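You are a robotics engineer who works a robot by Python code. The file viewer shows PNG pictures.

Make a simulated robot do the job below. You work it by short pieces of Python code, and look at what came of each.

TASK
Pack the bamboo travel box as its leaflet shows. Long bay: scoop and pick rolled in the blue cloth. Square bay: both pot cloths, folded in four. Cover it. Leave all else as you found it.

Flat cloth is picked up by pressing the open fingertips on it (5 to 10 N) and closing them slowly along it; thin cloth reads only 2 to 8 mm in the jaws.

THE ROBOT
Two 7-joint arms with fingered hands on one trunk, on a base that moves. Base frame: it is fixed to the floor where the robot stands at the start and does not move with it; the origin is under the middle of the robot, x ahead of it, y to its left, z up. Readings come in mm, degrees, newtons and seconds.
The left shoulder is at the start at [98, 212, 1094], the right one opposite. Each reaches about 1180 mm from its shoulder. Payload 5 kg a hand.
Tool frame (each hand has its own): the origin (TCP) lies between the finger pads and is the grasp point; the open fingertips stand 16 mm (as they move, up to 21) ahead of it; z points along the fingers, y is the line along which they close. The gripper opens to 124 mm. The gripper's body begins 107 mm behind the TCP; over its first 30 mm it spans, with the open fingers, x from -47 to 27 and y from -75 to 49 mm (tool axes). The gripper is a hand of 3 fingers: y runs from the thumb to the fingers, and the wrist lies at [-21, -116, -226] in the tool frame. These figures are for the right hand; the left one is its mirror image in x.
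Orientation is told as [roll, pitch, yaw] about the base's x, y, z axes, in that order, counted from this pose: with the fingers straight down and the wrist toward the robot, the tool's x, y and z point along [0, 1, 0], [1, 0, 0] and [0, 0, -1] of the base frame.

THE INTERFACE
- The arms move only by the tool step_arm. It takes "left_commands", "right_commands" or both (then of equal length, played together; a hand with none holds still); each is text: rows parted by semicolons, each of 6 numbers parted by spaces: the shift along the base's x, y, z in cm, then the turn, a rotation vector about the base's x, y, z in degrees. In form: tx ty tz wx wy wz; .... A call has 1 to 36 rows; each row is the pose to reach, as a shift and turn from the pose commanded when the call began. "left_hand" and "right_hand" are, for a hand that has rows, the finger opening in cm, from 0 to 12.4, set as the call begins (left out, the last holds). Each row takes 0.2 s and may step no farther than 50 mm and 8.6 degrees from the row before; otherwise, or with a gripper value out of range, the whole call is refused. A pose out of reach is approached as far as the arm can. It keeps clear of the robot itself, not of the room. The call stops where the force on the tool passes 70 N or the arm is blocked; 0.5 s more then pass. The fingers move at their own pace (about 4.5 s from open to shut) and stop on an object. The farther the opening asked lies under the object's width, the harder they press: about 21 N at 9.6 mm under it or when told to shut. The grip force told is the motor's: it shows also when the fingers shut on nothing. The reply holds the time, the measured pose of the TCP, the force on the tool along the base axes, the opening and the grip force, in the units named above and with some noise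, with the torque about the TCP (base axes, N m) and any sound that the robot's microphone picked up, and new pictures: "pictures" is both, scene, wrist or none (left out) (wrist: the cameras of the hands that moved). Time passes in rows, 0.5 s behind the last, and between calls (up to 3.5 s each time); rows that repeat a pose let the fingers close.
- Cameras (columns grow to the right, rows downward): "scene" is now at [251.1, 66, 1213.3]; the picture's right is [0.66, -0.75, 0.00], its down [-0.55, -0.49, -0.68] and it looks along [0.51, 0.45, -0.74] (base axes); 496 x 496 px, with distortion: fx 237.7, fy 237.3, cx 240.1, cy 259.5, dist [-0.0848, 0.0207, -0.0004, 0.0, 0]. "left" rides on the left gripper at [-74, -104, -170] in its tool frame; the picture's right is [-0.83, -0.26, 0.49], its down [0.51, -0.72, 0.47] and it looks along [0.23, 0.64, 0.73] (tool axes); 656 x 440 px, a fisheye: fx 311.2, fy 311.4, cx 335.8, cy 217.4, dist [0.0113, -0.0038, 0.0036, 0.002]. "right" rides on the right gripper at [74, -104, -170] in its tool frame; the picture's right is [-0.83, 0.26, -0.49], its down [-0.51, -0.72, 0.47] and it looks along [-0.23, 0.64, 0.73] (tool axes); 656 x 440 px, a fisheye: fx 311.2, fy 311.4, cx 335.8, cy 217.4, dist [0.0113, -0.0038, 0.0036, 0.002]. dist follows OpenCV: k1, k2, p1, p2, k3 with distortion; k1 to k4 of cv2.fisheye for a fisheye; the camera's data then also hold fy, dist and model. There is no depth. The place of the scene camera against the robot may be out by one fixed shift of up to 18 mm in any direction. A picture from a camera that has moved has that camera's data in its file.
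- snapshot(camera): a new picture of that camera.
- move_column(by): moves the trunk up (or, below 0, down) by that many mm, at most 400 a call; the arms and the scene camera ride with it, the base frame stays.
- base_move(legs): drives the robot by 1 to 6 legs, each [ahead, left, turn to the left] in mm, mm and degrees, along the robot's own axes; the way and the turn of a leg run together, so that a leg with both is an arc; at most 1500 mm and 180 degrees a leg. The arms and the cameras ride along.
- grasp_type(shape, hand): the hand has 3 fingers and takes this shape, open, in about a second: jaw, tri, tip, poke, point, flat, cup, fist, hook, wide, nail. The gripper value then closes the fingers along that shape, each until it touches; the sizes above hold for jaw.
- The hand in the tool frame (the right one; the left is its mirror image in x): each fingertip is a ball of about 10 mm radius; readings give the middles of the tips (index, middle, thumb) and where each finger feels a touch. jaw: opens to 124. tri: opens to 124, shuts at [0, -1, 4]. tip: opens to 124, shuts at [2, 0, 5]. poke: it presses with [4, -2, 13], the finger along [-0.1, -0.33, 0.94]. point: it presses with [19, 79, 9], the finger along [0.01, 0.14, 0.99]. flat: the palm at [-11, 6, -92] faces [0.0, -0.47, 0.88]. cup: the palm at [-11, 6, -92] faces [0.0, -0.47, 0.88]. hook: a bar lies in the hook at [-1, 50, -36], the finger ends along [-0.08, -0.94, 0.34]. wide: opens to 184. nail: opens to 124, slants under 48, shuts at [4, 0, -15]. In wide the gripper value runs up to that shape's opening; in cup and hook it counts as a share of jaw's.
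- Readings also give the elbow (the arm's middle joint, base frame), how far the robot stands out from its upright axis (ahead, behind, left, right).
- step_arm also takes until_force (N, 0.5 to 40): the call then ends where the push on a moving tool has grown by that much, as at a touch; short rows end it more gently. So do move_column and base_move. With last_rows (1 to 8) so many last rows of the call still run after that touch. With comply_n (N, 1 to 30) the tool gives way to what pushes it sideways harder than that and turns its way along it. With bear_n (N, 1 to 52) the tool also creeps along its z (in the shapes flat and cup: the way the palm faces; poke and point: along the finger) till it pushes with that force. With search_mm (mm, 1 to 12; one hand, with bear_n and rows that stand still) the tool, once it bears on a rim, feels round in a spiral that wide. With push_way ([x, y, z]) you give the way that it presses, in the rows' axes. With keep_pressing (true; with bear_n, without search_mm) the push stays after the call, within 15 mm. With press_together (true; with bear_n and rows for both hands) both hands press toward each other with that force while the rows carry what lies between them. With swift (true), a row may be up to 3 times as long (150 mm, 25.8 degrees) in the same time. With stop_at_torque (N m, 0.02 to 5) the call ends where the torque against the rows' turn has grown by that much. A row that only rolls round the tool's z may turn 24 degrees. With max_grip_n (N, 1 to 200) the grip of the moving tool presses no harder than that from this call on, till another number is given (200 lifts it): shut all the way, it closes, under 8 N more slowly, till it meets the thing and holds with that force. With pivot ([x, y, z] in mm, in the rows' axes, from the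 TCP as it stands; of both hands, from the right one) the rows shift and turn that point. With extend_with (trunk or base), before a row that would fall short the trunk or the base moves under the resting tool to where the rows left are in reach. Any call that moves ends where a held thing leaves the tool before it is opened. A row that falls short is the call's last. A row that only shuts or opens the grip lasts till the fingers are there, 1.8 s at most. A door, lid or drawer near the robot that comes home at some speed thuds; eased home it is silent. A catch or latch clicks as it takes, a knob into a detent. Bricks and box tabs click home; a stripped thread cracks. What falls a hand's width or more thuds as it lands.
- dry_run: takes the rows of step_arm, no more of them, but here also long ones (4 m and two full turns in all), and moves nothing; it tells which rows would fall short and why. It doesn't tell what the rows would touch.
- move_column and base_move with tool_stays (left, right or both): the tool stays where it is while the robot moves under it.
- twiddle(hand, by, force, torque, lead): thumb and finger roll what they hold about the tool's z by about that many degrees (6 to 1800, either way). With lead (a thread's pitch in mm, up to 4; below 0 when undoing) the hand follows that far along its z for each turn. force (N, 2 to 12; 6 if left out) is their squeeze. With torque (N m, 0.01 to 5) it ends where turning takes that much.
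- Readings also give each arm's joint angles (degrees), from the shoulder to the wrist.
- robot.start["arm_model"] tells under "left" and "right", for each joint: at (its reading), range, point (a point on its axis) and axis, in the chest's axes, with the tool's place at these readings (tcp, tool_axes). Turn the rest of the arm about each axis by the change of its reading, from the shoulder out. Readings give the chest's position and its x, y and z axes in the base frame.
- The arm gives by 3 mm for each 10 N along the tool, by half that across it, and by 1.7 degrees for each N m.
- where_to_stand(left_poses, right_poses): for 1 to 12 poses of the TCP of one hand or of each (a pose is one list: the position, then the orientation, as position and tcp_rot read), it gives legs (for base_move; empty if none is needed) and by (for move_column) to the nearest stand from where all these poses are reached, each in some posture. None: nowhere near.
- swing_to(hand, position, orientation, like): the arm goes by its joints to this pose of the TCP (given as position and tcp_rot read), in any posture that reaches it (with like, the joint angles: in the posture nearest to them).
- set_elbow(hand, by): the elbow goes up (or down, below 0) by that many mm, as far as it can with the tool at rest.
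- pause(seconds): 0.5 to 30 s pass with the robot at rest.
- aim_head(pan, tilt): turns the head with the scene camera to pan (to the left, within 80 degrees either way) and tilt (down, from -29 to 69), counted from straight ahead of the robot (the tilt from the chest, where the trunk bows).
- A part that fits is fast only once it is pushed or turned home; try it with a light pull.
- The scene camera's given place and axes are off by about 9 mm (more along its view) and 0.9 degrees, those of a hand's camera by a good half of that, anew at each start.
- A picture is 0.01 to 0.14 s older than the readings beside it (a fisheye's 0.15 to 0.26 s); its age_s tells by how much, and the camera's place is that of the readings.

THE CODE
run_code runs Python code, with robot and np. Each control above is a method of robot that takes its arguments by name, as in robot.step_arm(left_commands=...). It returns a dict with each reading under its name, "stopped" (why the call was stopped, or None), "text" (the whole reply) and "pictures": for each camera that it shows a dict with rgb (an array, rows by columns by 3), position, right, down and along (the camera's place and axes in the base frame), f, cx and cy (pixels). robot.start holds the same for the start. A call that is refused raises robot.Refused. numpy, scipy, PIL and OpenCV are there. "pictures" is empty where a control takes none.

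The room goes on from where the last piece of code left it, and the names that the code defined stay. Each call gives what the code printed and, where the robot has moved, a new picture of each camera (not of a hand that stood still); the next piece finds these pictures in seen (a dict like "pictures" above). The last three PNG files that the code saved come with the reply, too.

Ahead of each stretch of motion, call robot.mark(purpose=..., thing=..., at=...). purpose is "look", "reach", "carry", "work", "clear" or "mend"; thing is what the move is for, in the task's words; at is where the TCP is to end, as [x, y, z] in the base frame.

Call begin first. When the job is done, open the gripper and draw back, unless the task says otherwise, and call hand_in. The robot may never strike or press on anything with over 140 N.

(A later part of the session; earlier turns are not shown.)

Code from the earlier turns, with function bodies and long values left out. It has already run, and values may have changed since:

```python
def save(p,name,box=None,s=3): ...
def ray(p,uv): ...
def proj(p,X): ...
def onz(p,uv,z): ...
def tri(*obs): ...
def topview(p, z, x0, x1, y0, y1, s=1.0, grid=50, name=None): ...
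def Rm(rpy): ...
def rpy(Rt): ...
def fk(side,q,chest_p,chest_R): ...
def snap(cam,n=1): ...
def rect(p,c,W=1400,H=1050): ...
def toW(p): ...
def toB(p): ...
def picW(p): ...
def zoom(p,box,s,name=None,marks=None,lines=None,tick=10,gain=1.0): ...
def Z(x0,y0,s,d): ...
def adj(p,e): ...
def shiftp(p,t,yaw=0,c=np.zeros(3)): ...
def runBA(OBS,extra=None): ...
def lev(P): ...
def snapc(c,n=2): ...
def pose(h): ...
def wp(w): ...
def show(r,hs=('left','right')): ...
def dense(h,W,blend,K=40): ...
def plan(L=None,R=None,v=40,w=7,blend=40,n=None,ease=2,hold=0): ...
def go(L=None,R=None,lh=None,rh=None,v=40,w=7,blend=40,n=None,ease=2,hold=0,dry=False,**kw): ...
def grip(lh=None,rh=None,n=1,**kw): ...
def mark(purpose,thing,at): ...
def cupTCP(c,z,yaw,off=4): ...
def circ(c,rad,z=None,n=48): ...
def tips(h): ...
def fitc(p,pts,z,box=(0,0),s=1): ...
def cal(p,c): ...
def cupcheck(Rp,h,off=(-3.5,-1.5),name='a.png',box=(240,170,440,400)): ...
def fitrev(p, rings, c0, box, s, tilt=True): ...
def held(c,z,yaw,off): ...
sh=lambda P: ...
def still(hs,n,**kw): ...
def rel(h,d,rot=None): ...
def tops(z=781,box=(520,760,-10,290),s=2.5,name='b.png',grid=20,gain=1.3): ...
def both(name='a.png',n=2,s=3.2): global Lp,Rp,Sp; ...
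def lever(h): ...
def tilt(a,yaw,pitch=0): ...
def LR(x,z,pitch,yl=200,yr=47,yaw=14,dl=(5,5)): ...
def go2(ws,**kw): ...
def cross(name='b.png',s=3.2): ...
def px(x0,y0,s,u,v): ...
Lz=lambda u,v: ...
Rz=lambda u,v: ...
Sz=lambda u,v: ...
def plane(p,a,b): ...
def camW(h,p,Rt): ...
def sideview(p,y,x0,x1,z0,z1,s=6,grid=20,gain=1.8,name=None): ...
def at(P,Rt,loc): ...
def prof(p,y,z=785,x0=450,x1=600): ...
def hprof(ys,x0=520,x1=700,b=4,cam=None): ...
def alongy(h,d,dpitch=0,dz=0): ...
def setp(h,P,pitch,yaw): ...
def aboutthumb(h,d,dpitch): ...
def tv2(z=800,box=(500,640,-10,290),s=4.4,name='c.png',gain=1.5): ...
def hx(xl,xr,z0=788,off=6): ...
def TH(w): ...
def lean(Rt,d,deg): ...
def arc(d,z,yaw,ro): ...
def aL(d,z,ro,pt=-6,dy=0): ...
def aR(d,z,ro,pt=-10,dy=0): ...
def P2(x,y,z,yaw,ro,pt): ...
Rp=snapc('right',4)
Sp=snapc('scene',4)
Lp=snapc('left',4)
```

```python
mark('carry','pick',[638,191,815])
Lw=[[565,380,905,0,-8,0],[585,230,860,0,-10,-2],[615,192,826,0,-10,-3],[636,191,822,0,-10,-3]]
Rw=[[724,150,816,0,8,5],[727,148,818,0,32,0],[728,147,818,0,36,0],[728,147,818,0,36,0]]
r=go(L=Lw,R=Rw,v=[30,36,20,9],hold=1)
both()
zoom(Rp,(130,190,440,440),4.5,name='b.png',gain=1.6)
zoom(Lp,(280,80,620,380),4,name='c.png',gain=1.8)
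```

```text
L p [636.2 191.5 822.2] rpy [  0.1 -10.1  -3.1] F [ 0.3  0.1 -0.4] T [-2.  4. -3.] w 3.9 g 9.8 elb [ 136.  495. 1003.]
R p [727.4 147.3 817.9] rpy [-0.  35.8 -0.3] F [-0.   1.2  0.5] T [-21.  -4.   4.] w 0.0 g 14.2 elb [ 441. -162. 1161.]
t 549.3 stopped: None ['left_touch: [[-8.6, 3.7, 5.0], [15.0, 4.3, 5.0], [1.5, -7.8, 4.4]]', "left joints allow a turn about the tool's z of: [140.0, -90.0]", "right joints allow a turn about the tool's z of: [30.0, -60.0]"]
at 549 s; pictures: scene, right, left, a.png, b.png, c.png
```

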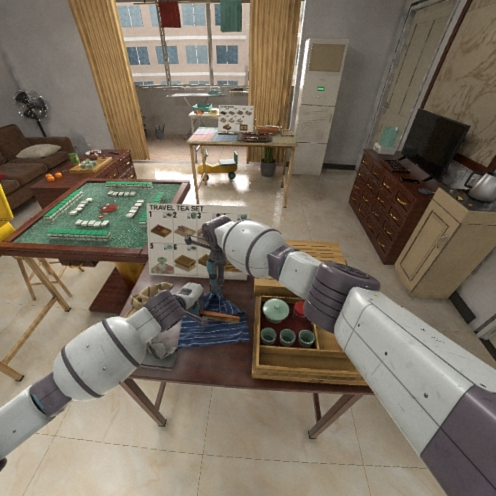

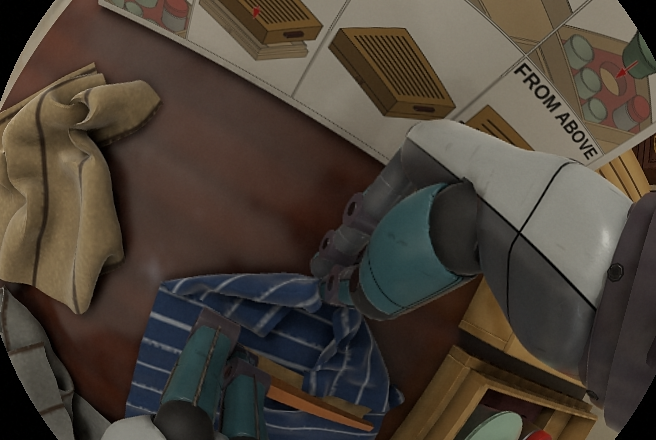

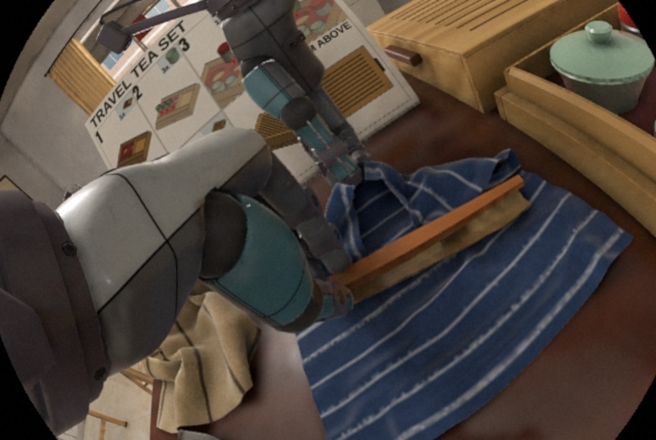

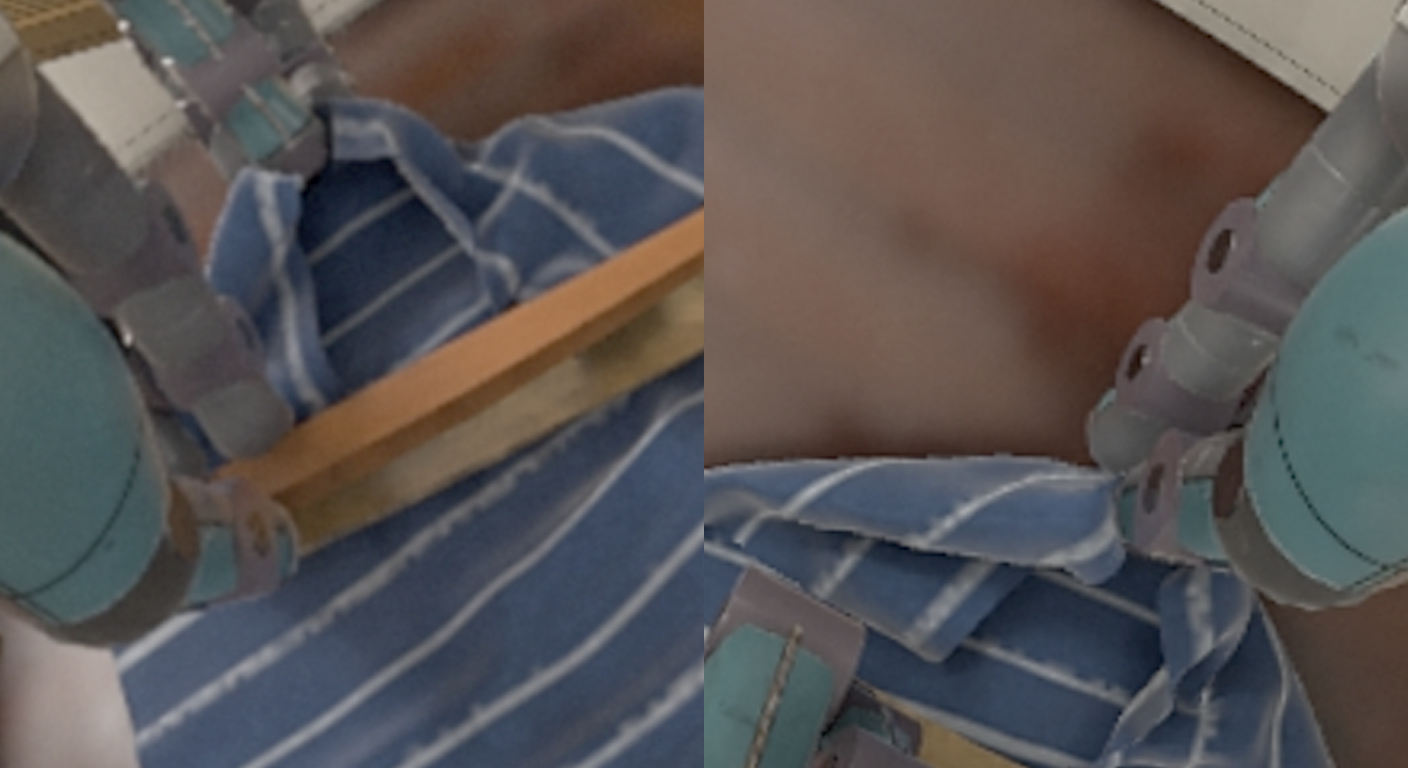

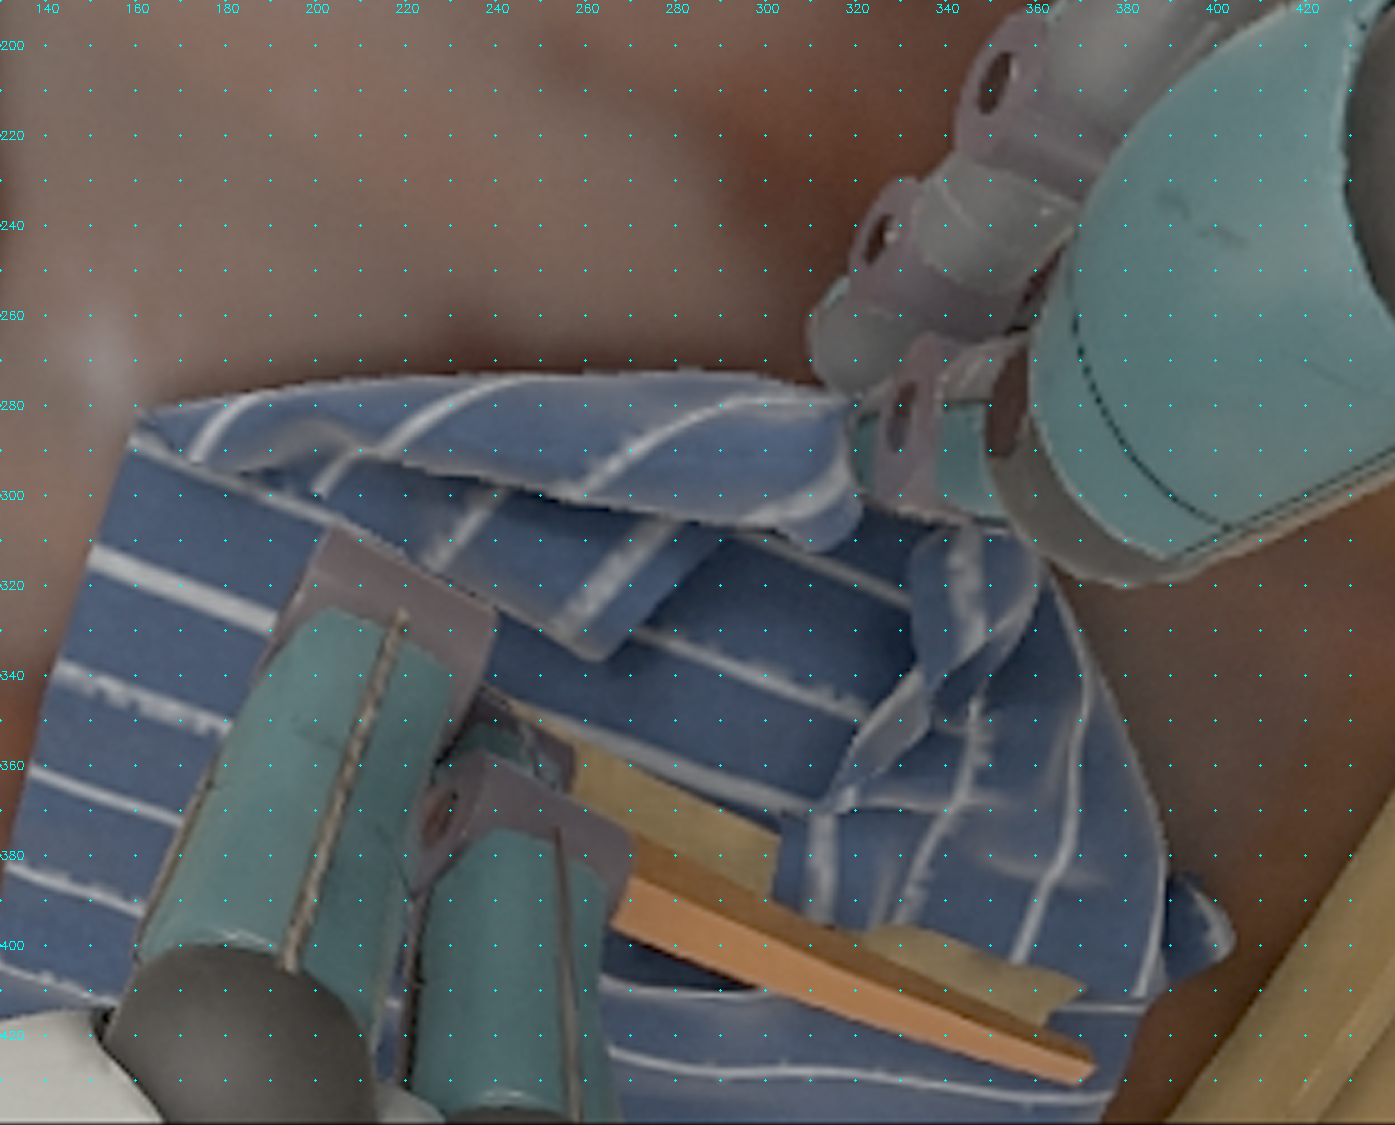

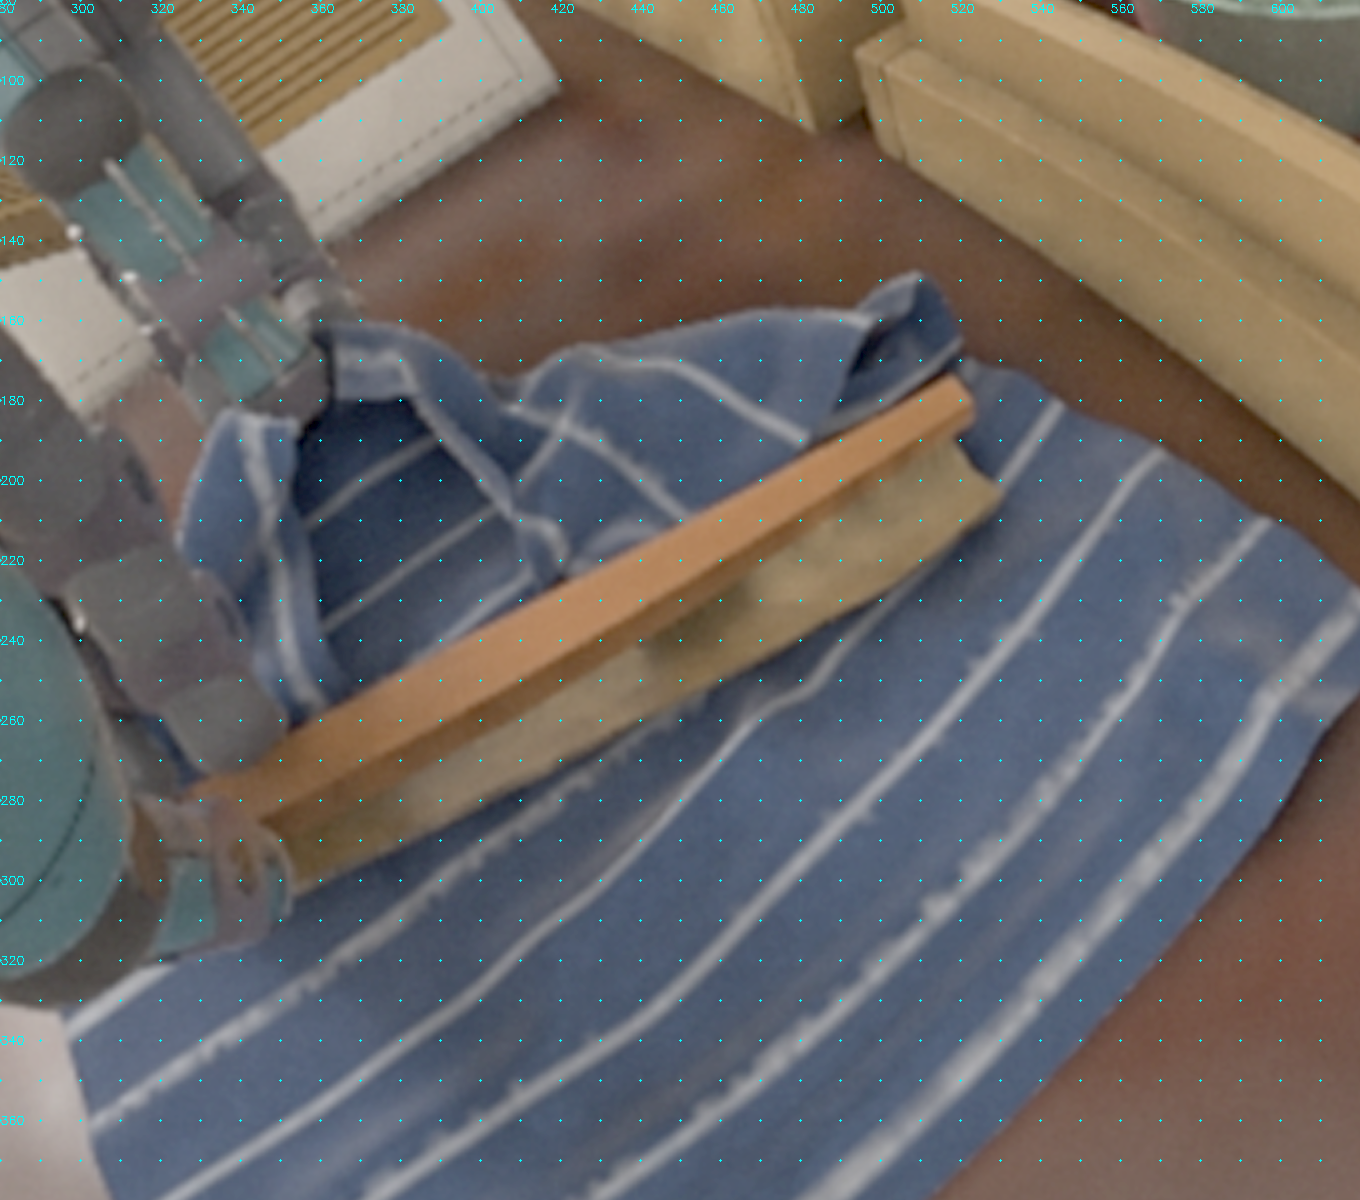

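```python
print('pick tip',tri((Lp,(520,178)),(Rp,(371,428))))
print('scoop end mid',tri((Lp,(518,193)),(Rp,(362,415))))
print('scoop near edge',[np.round(onz(Lp,uv,798)) for uv in [(530,203),(460,250),(400,281),(355,302)]])
print('scoop trough',[np.round(onz(Lp,uv,793)) for uv in [(518,193),(400,268)]])
print('pick top',[np.round(onz(Lp,uv,818)) for uv in [(520,177),(440,225),(350,272)]])
tv2(800,(570,700,0,250),5,name='c.png',gain=1.8)
```

```text
pick tip (array([620.5,  48.1, 816. ]), array([1.5, 1.5]))
scoop end mid (array([622.6,  51.5, 800.4]), array([2.8, 2.8]))
scoop near edge [array([613.,  47., 798.]), array([614., 106., 798.]), array([619., 151., 798.]), array([623., 187., 798.])]
scoop trough [array([630.,  45., 793.]), array([633., 148., 793.])]
pick top [array([621.,  47., 818.]), array([625., 109., 818.]), array([633., 176., 818.])]
at 549 s; pictures: c.png
```

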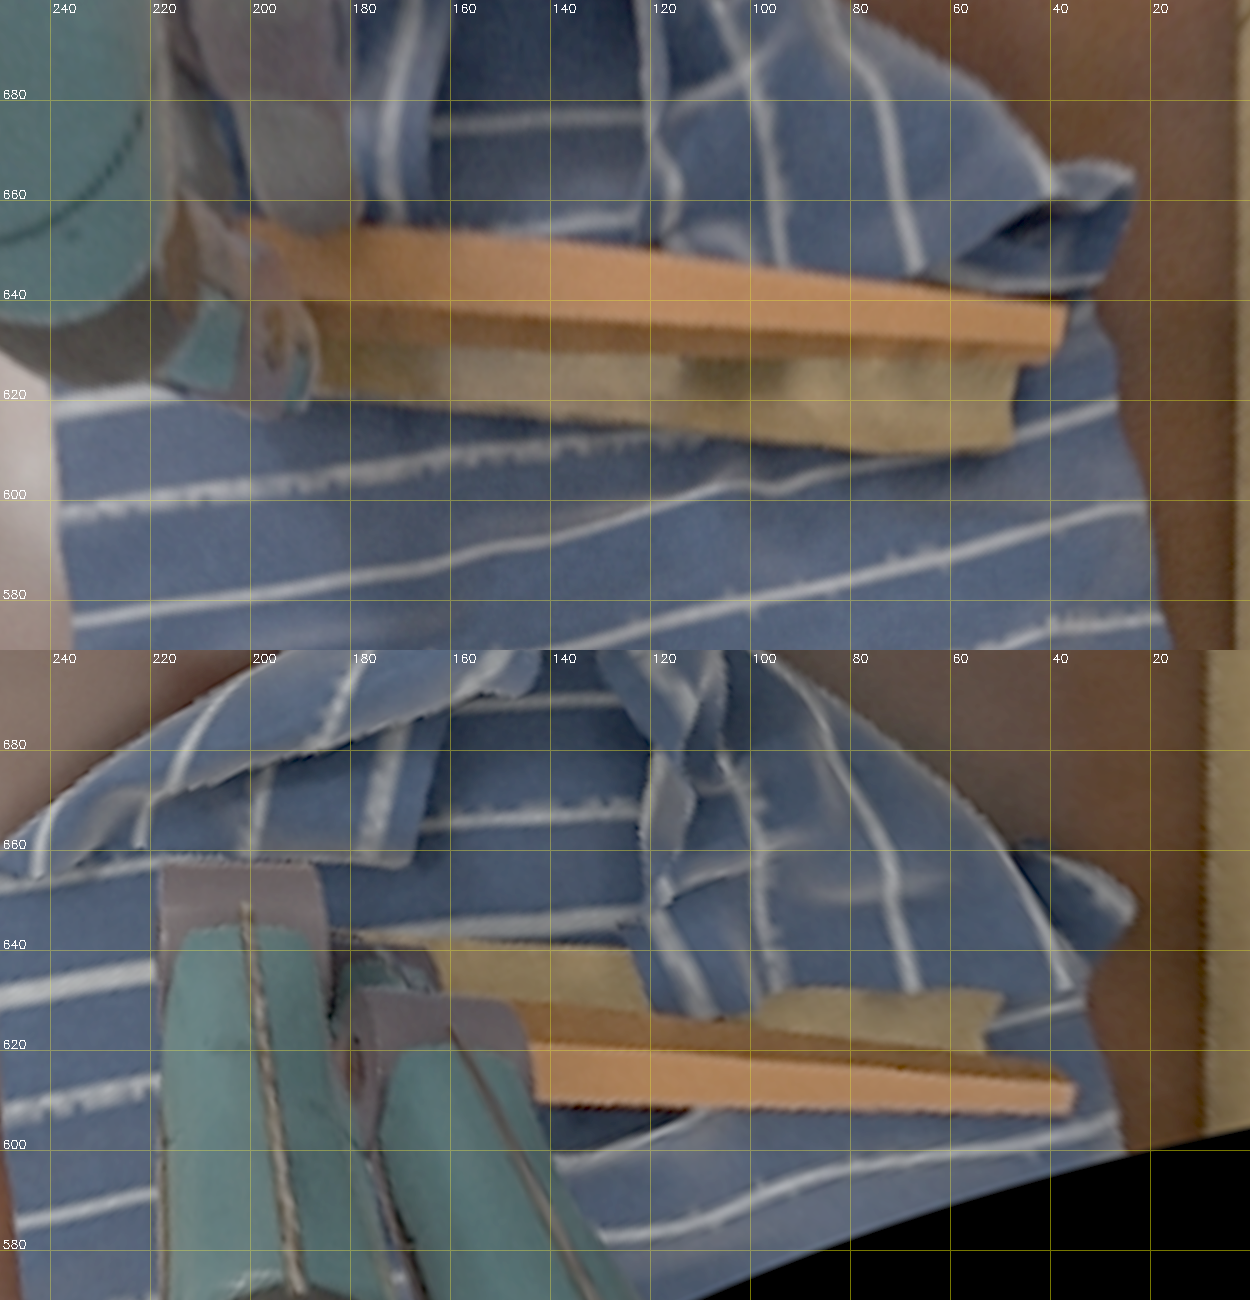

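```python
r=go(L=[[636,192.5,810,0,-5,-2]],v=4,ease=0.5,until_force=1.5)
print(tips('left'))
both()
zoom(Rp,(130,190,440,440),4.5,name='b.png',gain=1.6)
zoom(Lp,(280,80,620,380),4,name='c.png',gain=1.8)
```

```text
L p [636.  192.2 813. ] rpy [-0.1 -6.4 -2. ] F [ 0.5 -0.1  0.8] T [-3.  1. -4.] w 3.9 g 10.1 elb [ 147.  488. 1003.]
t 550.8 stopped: stopped in row 4 (left hand): the force on the tool changed by as much as was asked; the commanded pose now lies on the row's line, as far along as the tool got ['left_touch: [[-9.3, 3.9, 4.8], [15.4, 3.7, 5.0], [0.7, -8.3, 4.3]]', "left joints allow a turn about the tool's z of: [130.0, -90.0]", "stopped in row 4 (left hand): the force on the tool changed by as much as was asked; the commanded pose now lies on the row's line, as far along as the tool got"]
[[646.9 182.8 808.8]
 [647.9 206.9 809.1]
 [620.5 193.1 807.3]]
at 551 s; pictures: scene, left, a.png, b.png, c.png
```

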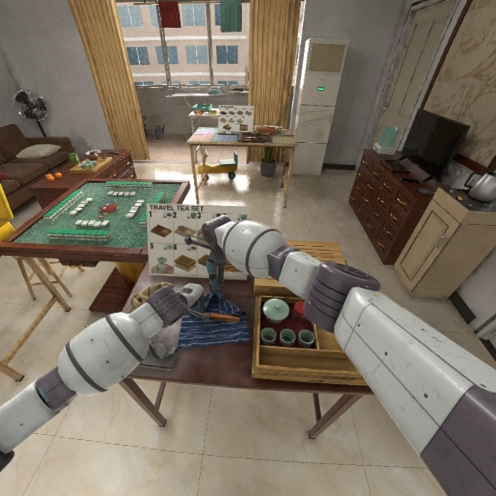

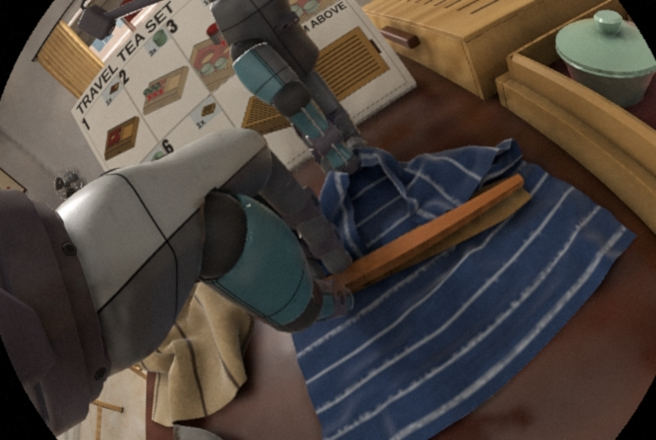

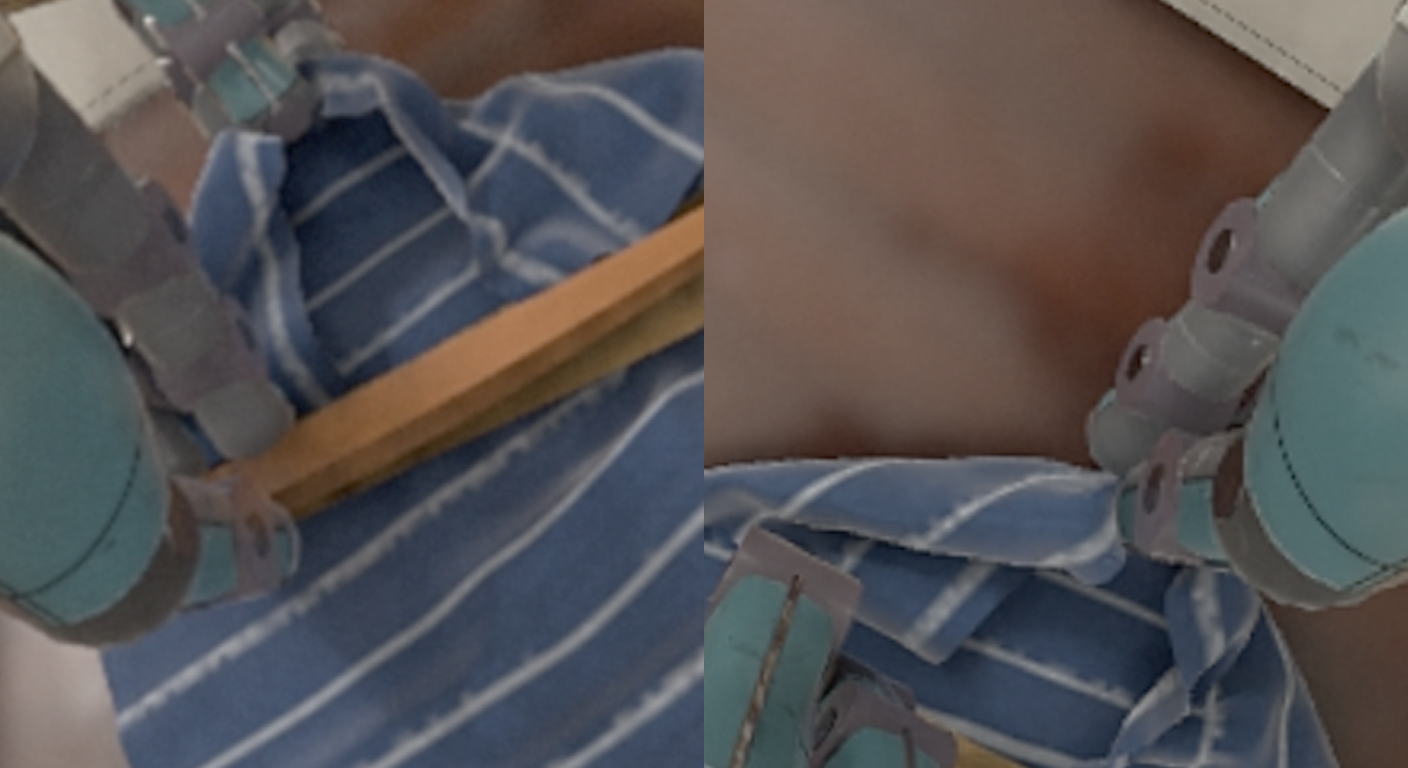

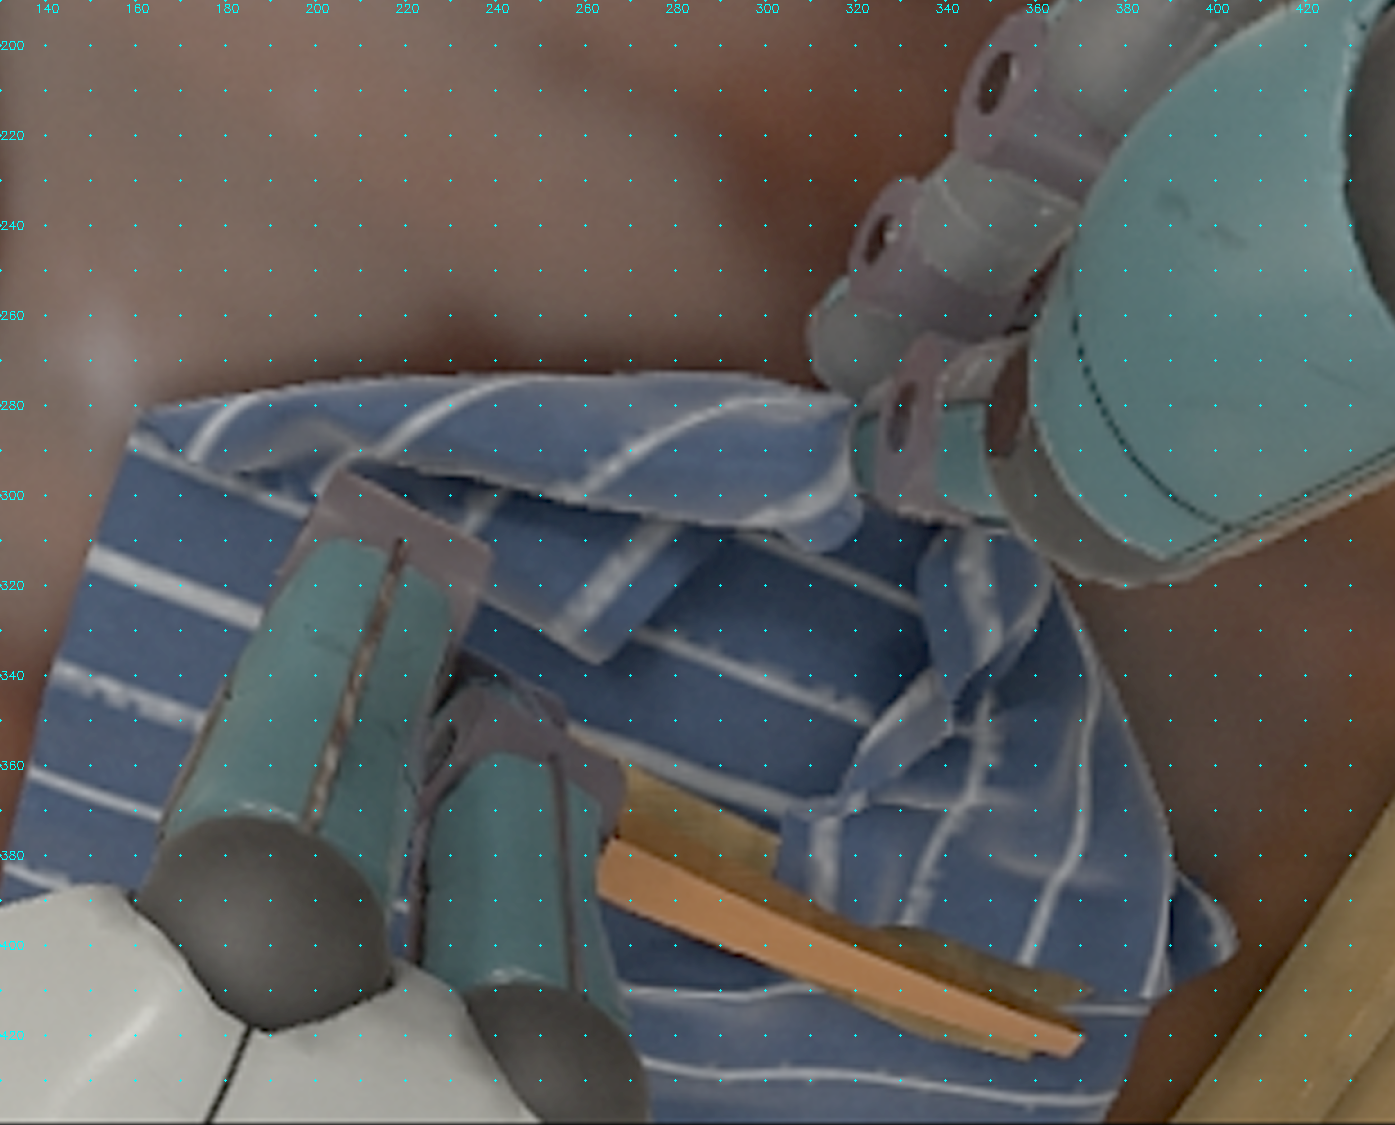

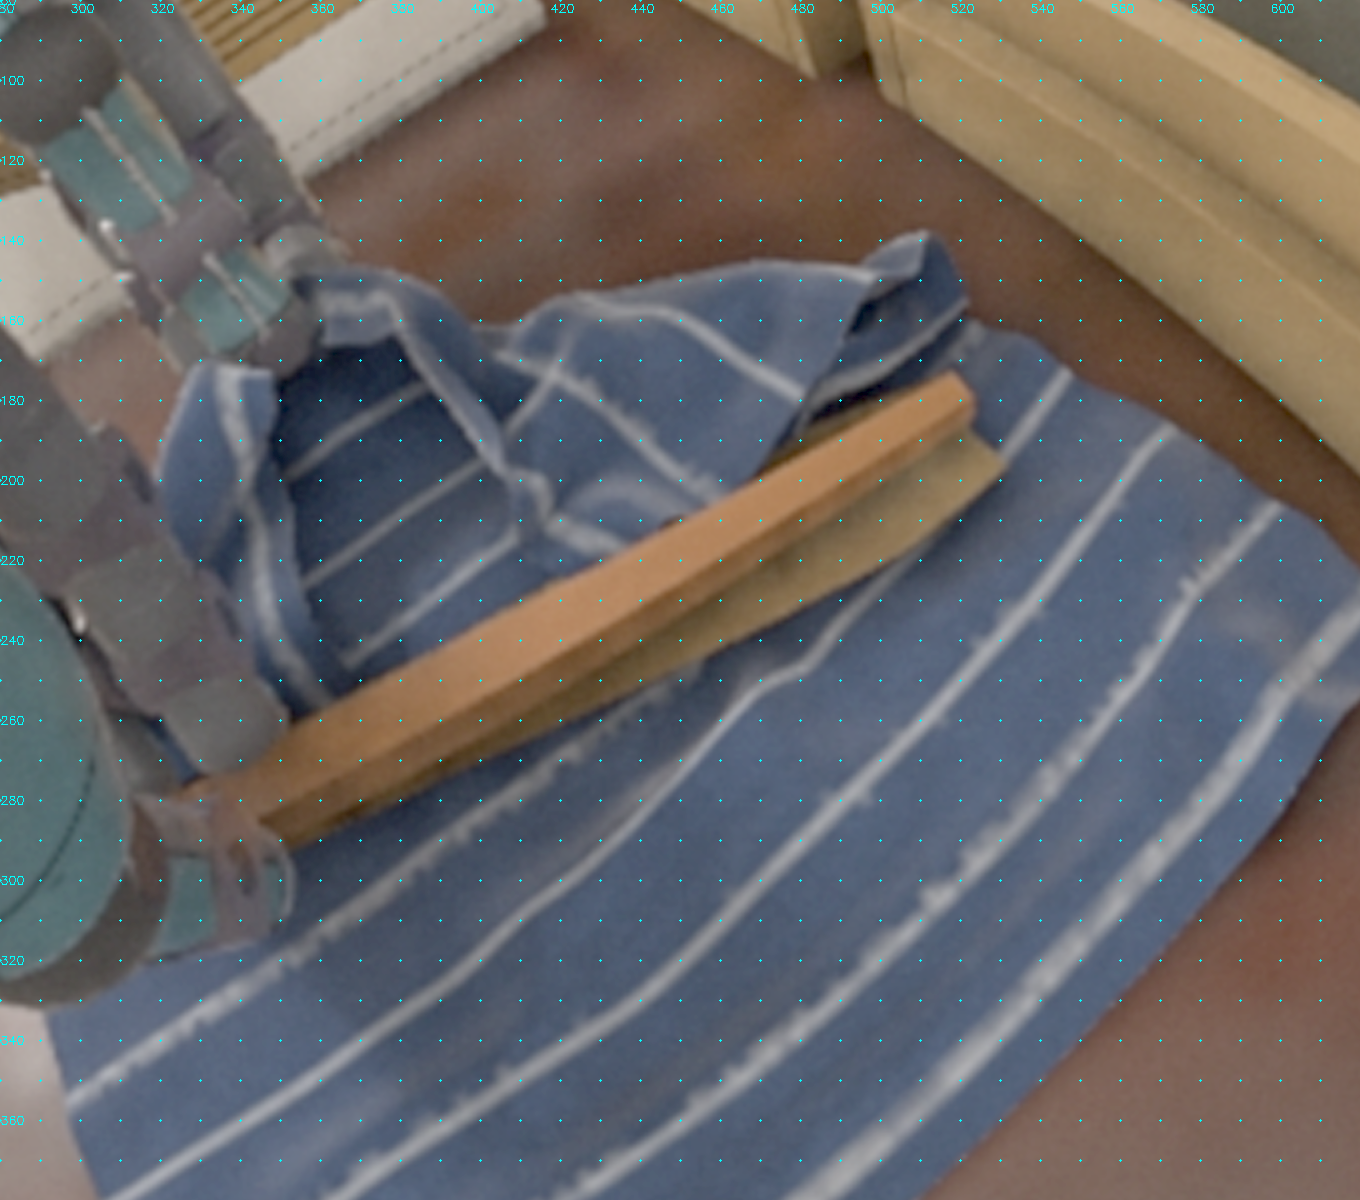

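```python
mark('clear','pick',[560,350,900])
r=go(L=[[635.5,192.5,813.5,0,-4,-2]],n=4,ease=0.5,lh=20)
r=go(L=[[633,195,845,0,-4,-4],[600,280,890,0,-4,-35],[560,350,900,0,-2,-70]],v=[16,36,36],w=8,hold=1)
both()
zoom(Rp,(130,190,440,440),4.5,name='b.png',gain=1.6)
```

```text
L p [635.1 192.1 813.1] rpy [ 0.1 -4.1 -2.1] F [ 0.3  0.3 -0.4] T [-7.  2. -4.] w 19.1 g 0.0 elb [ 154.  488. 1005.]
t 552.1 stopped: None ["left joints allow a turn about the tool's z of: [130.0, -80.0]"]
L p [560.3 350.  900.4] rpy [  0.   -1.8 -70.1] F [ 0.3  0.3 -0.4] T [-7.  5. -2.] w 18.8 g 0.1 elb [ 133.  637. 1185.]
t 555.3 stopped: None ["left joints allow a turn about the tool's z of: [150.0, -140.0]"]
at 555 s; pictures: scene, left, a.png, b.png
```

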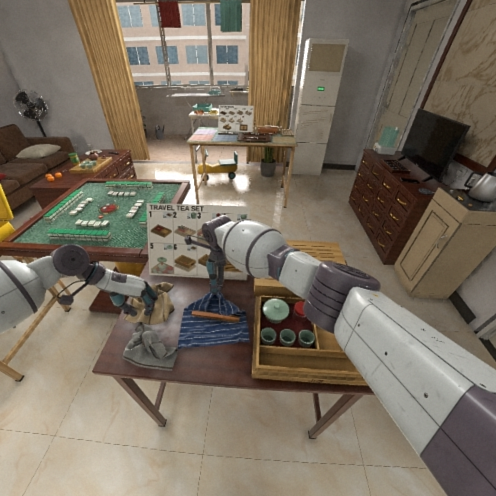

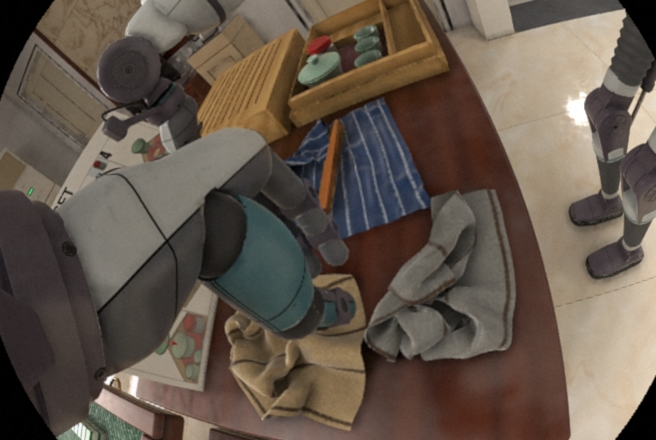

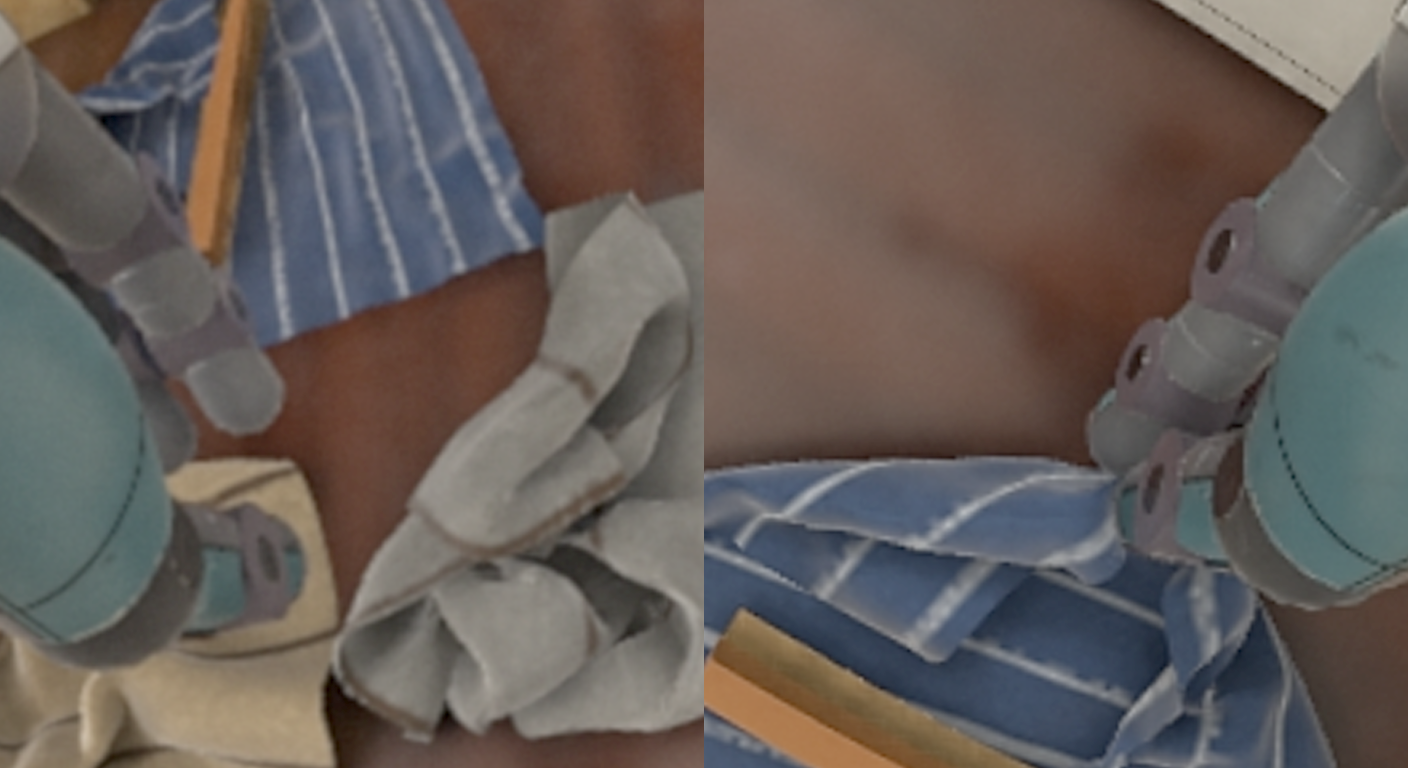

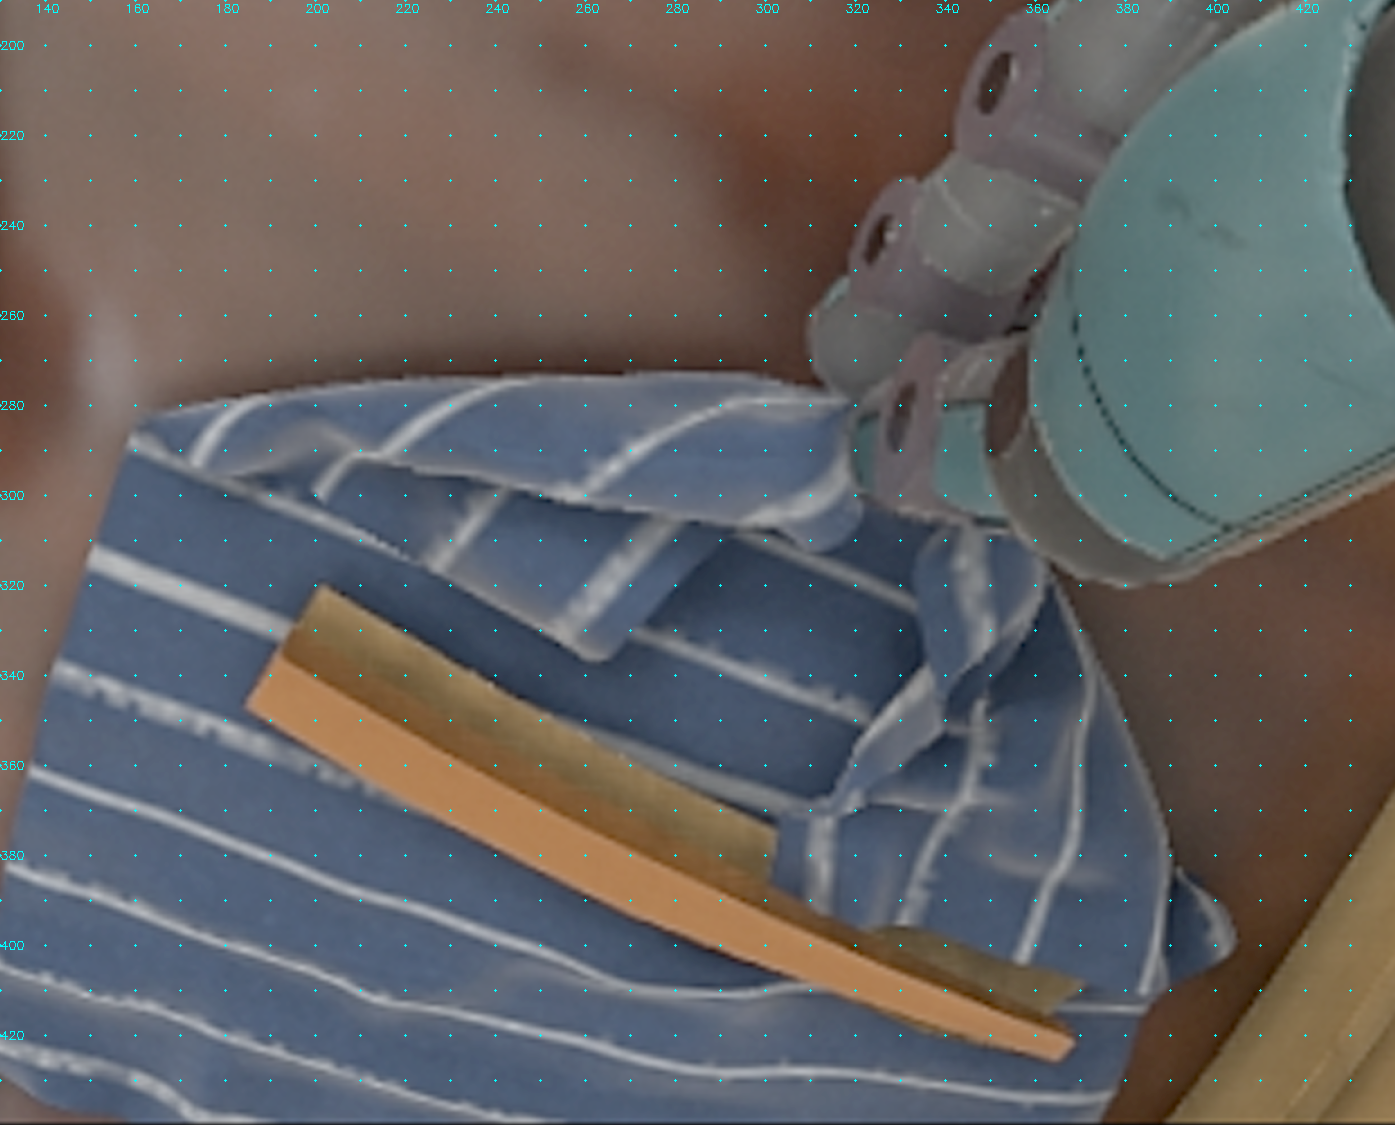

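```python
mark('work','blue cloth',[588,138,812])
r=go(R=[[705,147,852,0,28,4],[660,145,874,0,20,6],[618,142,868,0,14,8],[592,139,842,0,8,8],[586,138,814,0,4,8]],v=17,hold=1)
both()
zoom(Rp,(100,130,500,440),3.5,name='b.png',gain=1.6)
zoom(Lp,(250,70,470,260),6,name='c.png',gain=1.6)
```

```text
R p [586.2 138.  814.2] rpy [-0.2  3.9  8. ] F [0.2 0.2 0.2] T [-4.  3.  2.] w 0.0 g 13.2 elb [ 395. -326. 1103.]
t 558.8 stopped: None ["right joints allow a turn about the tool's z of: [110.0, -220.0]"]
at 559 s; pictures: scene, right, a.png, b.png, c.png
```

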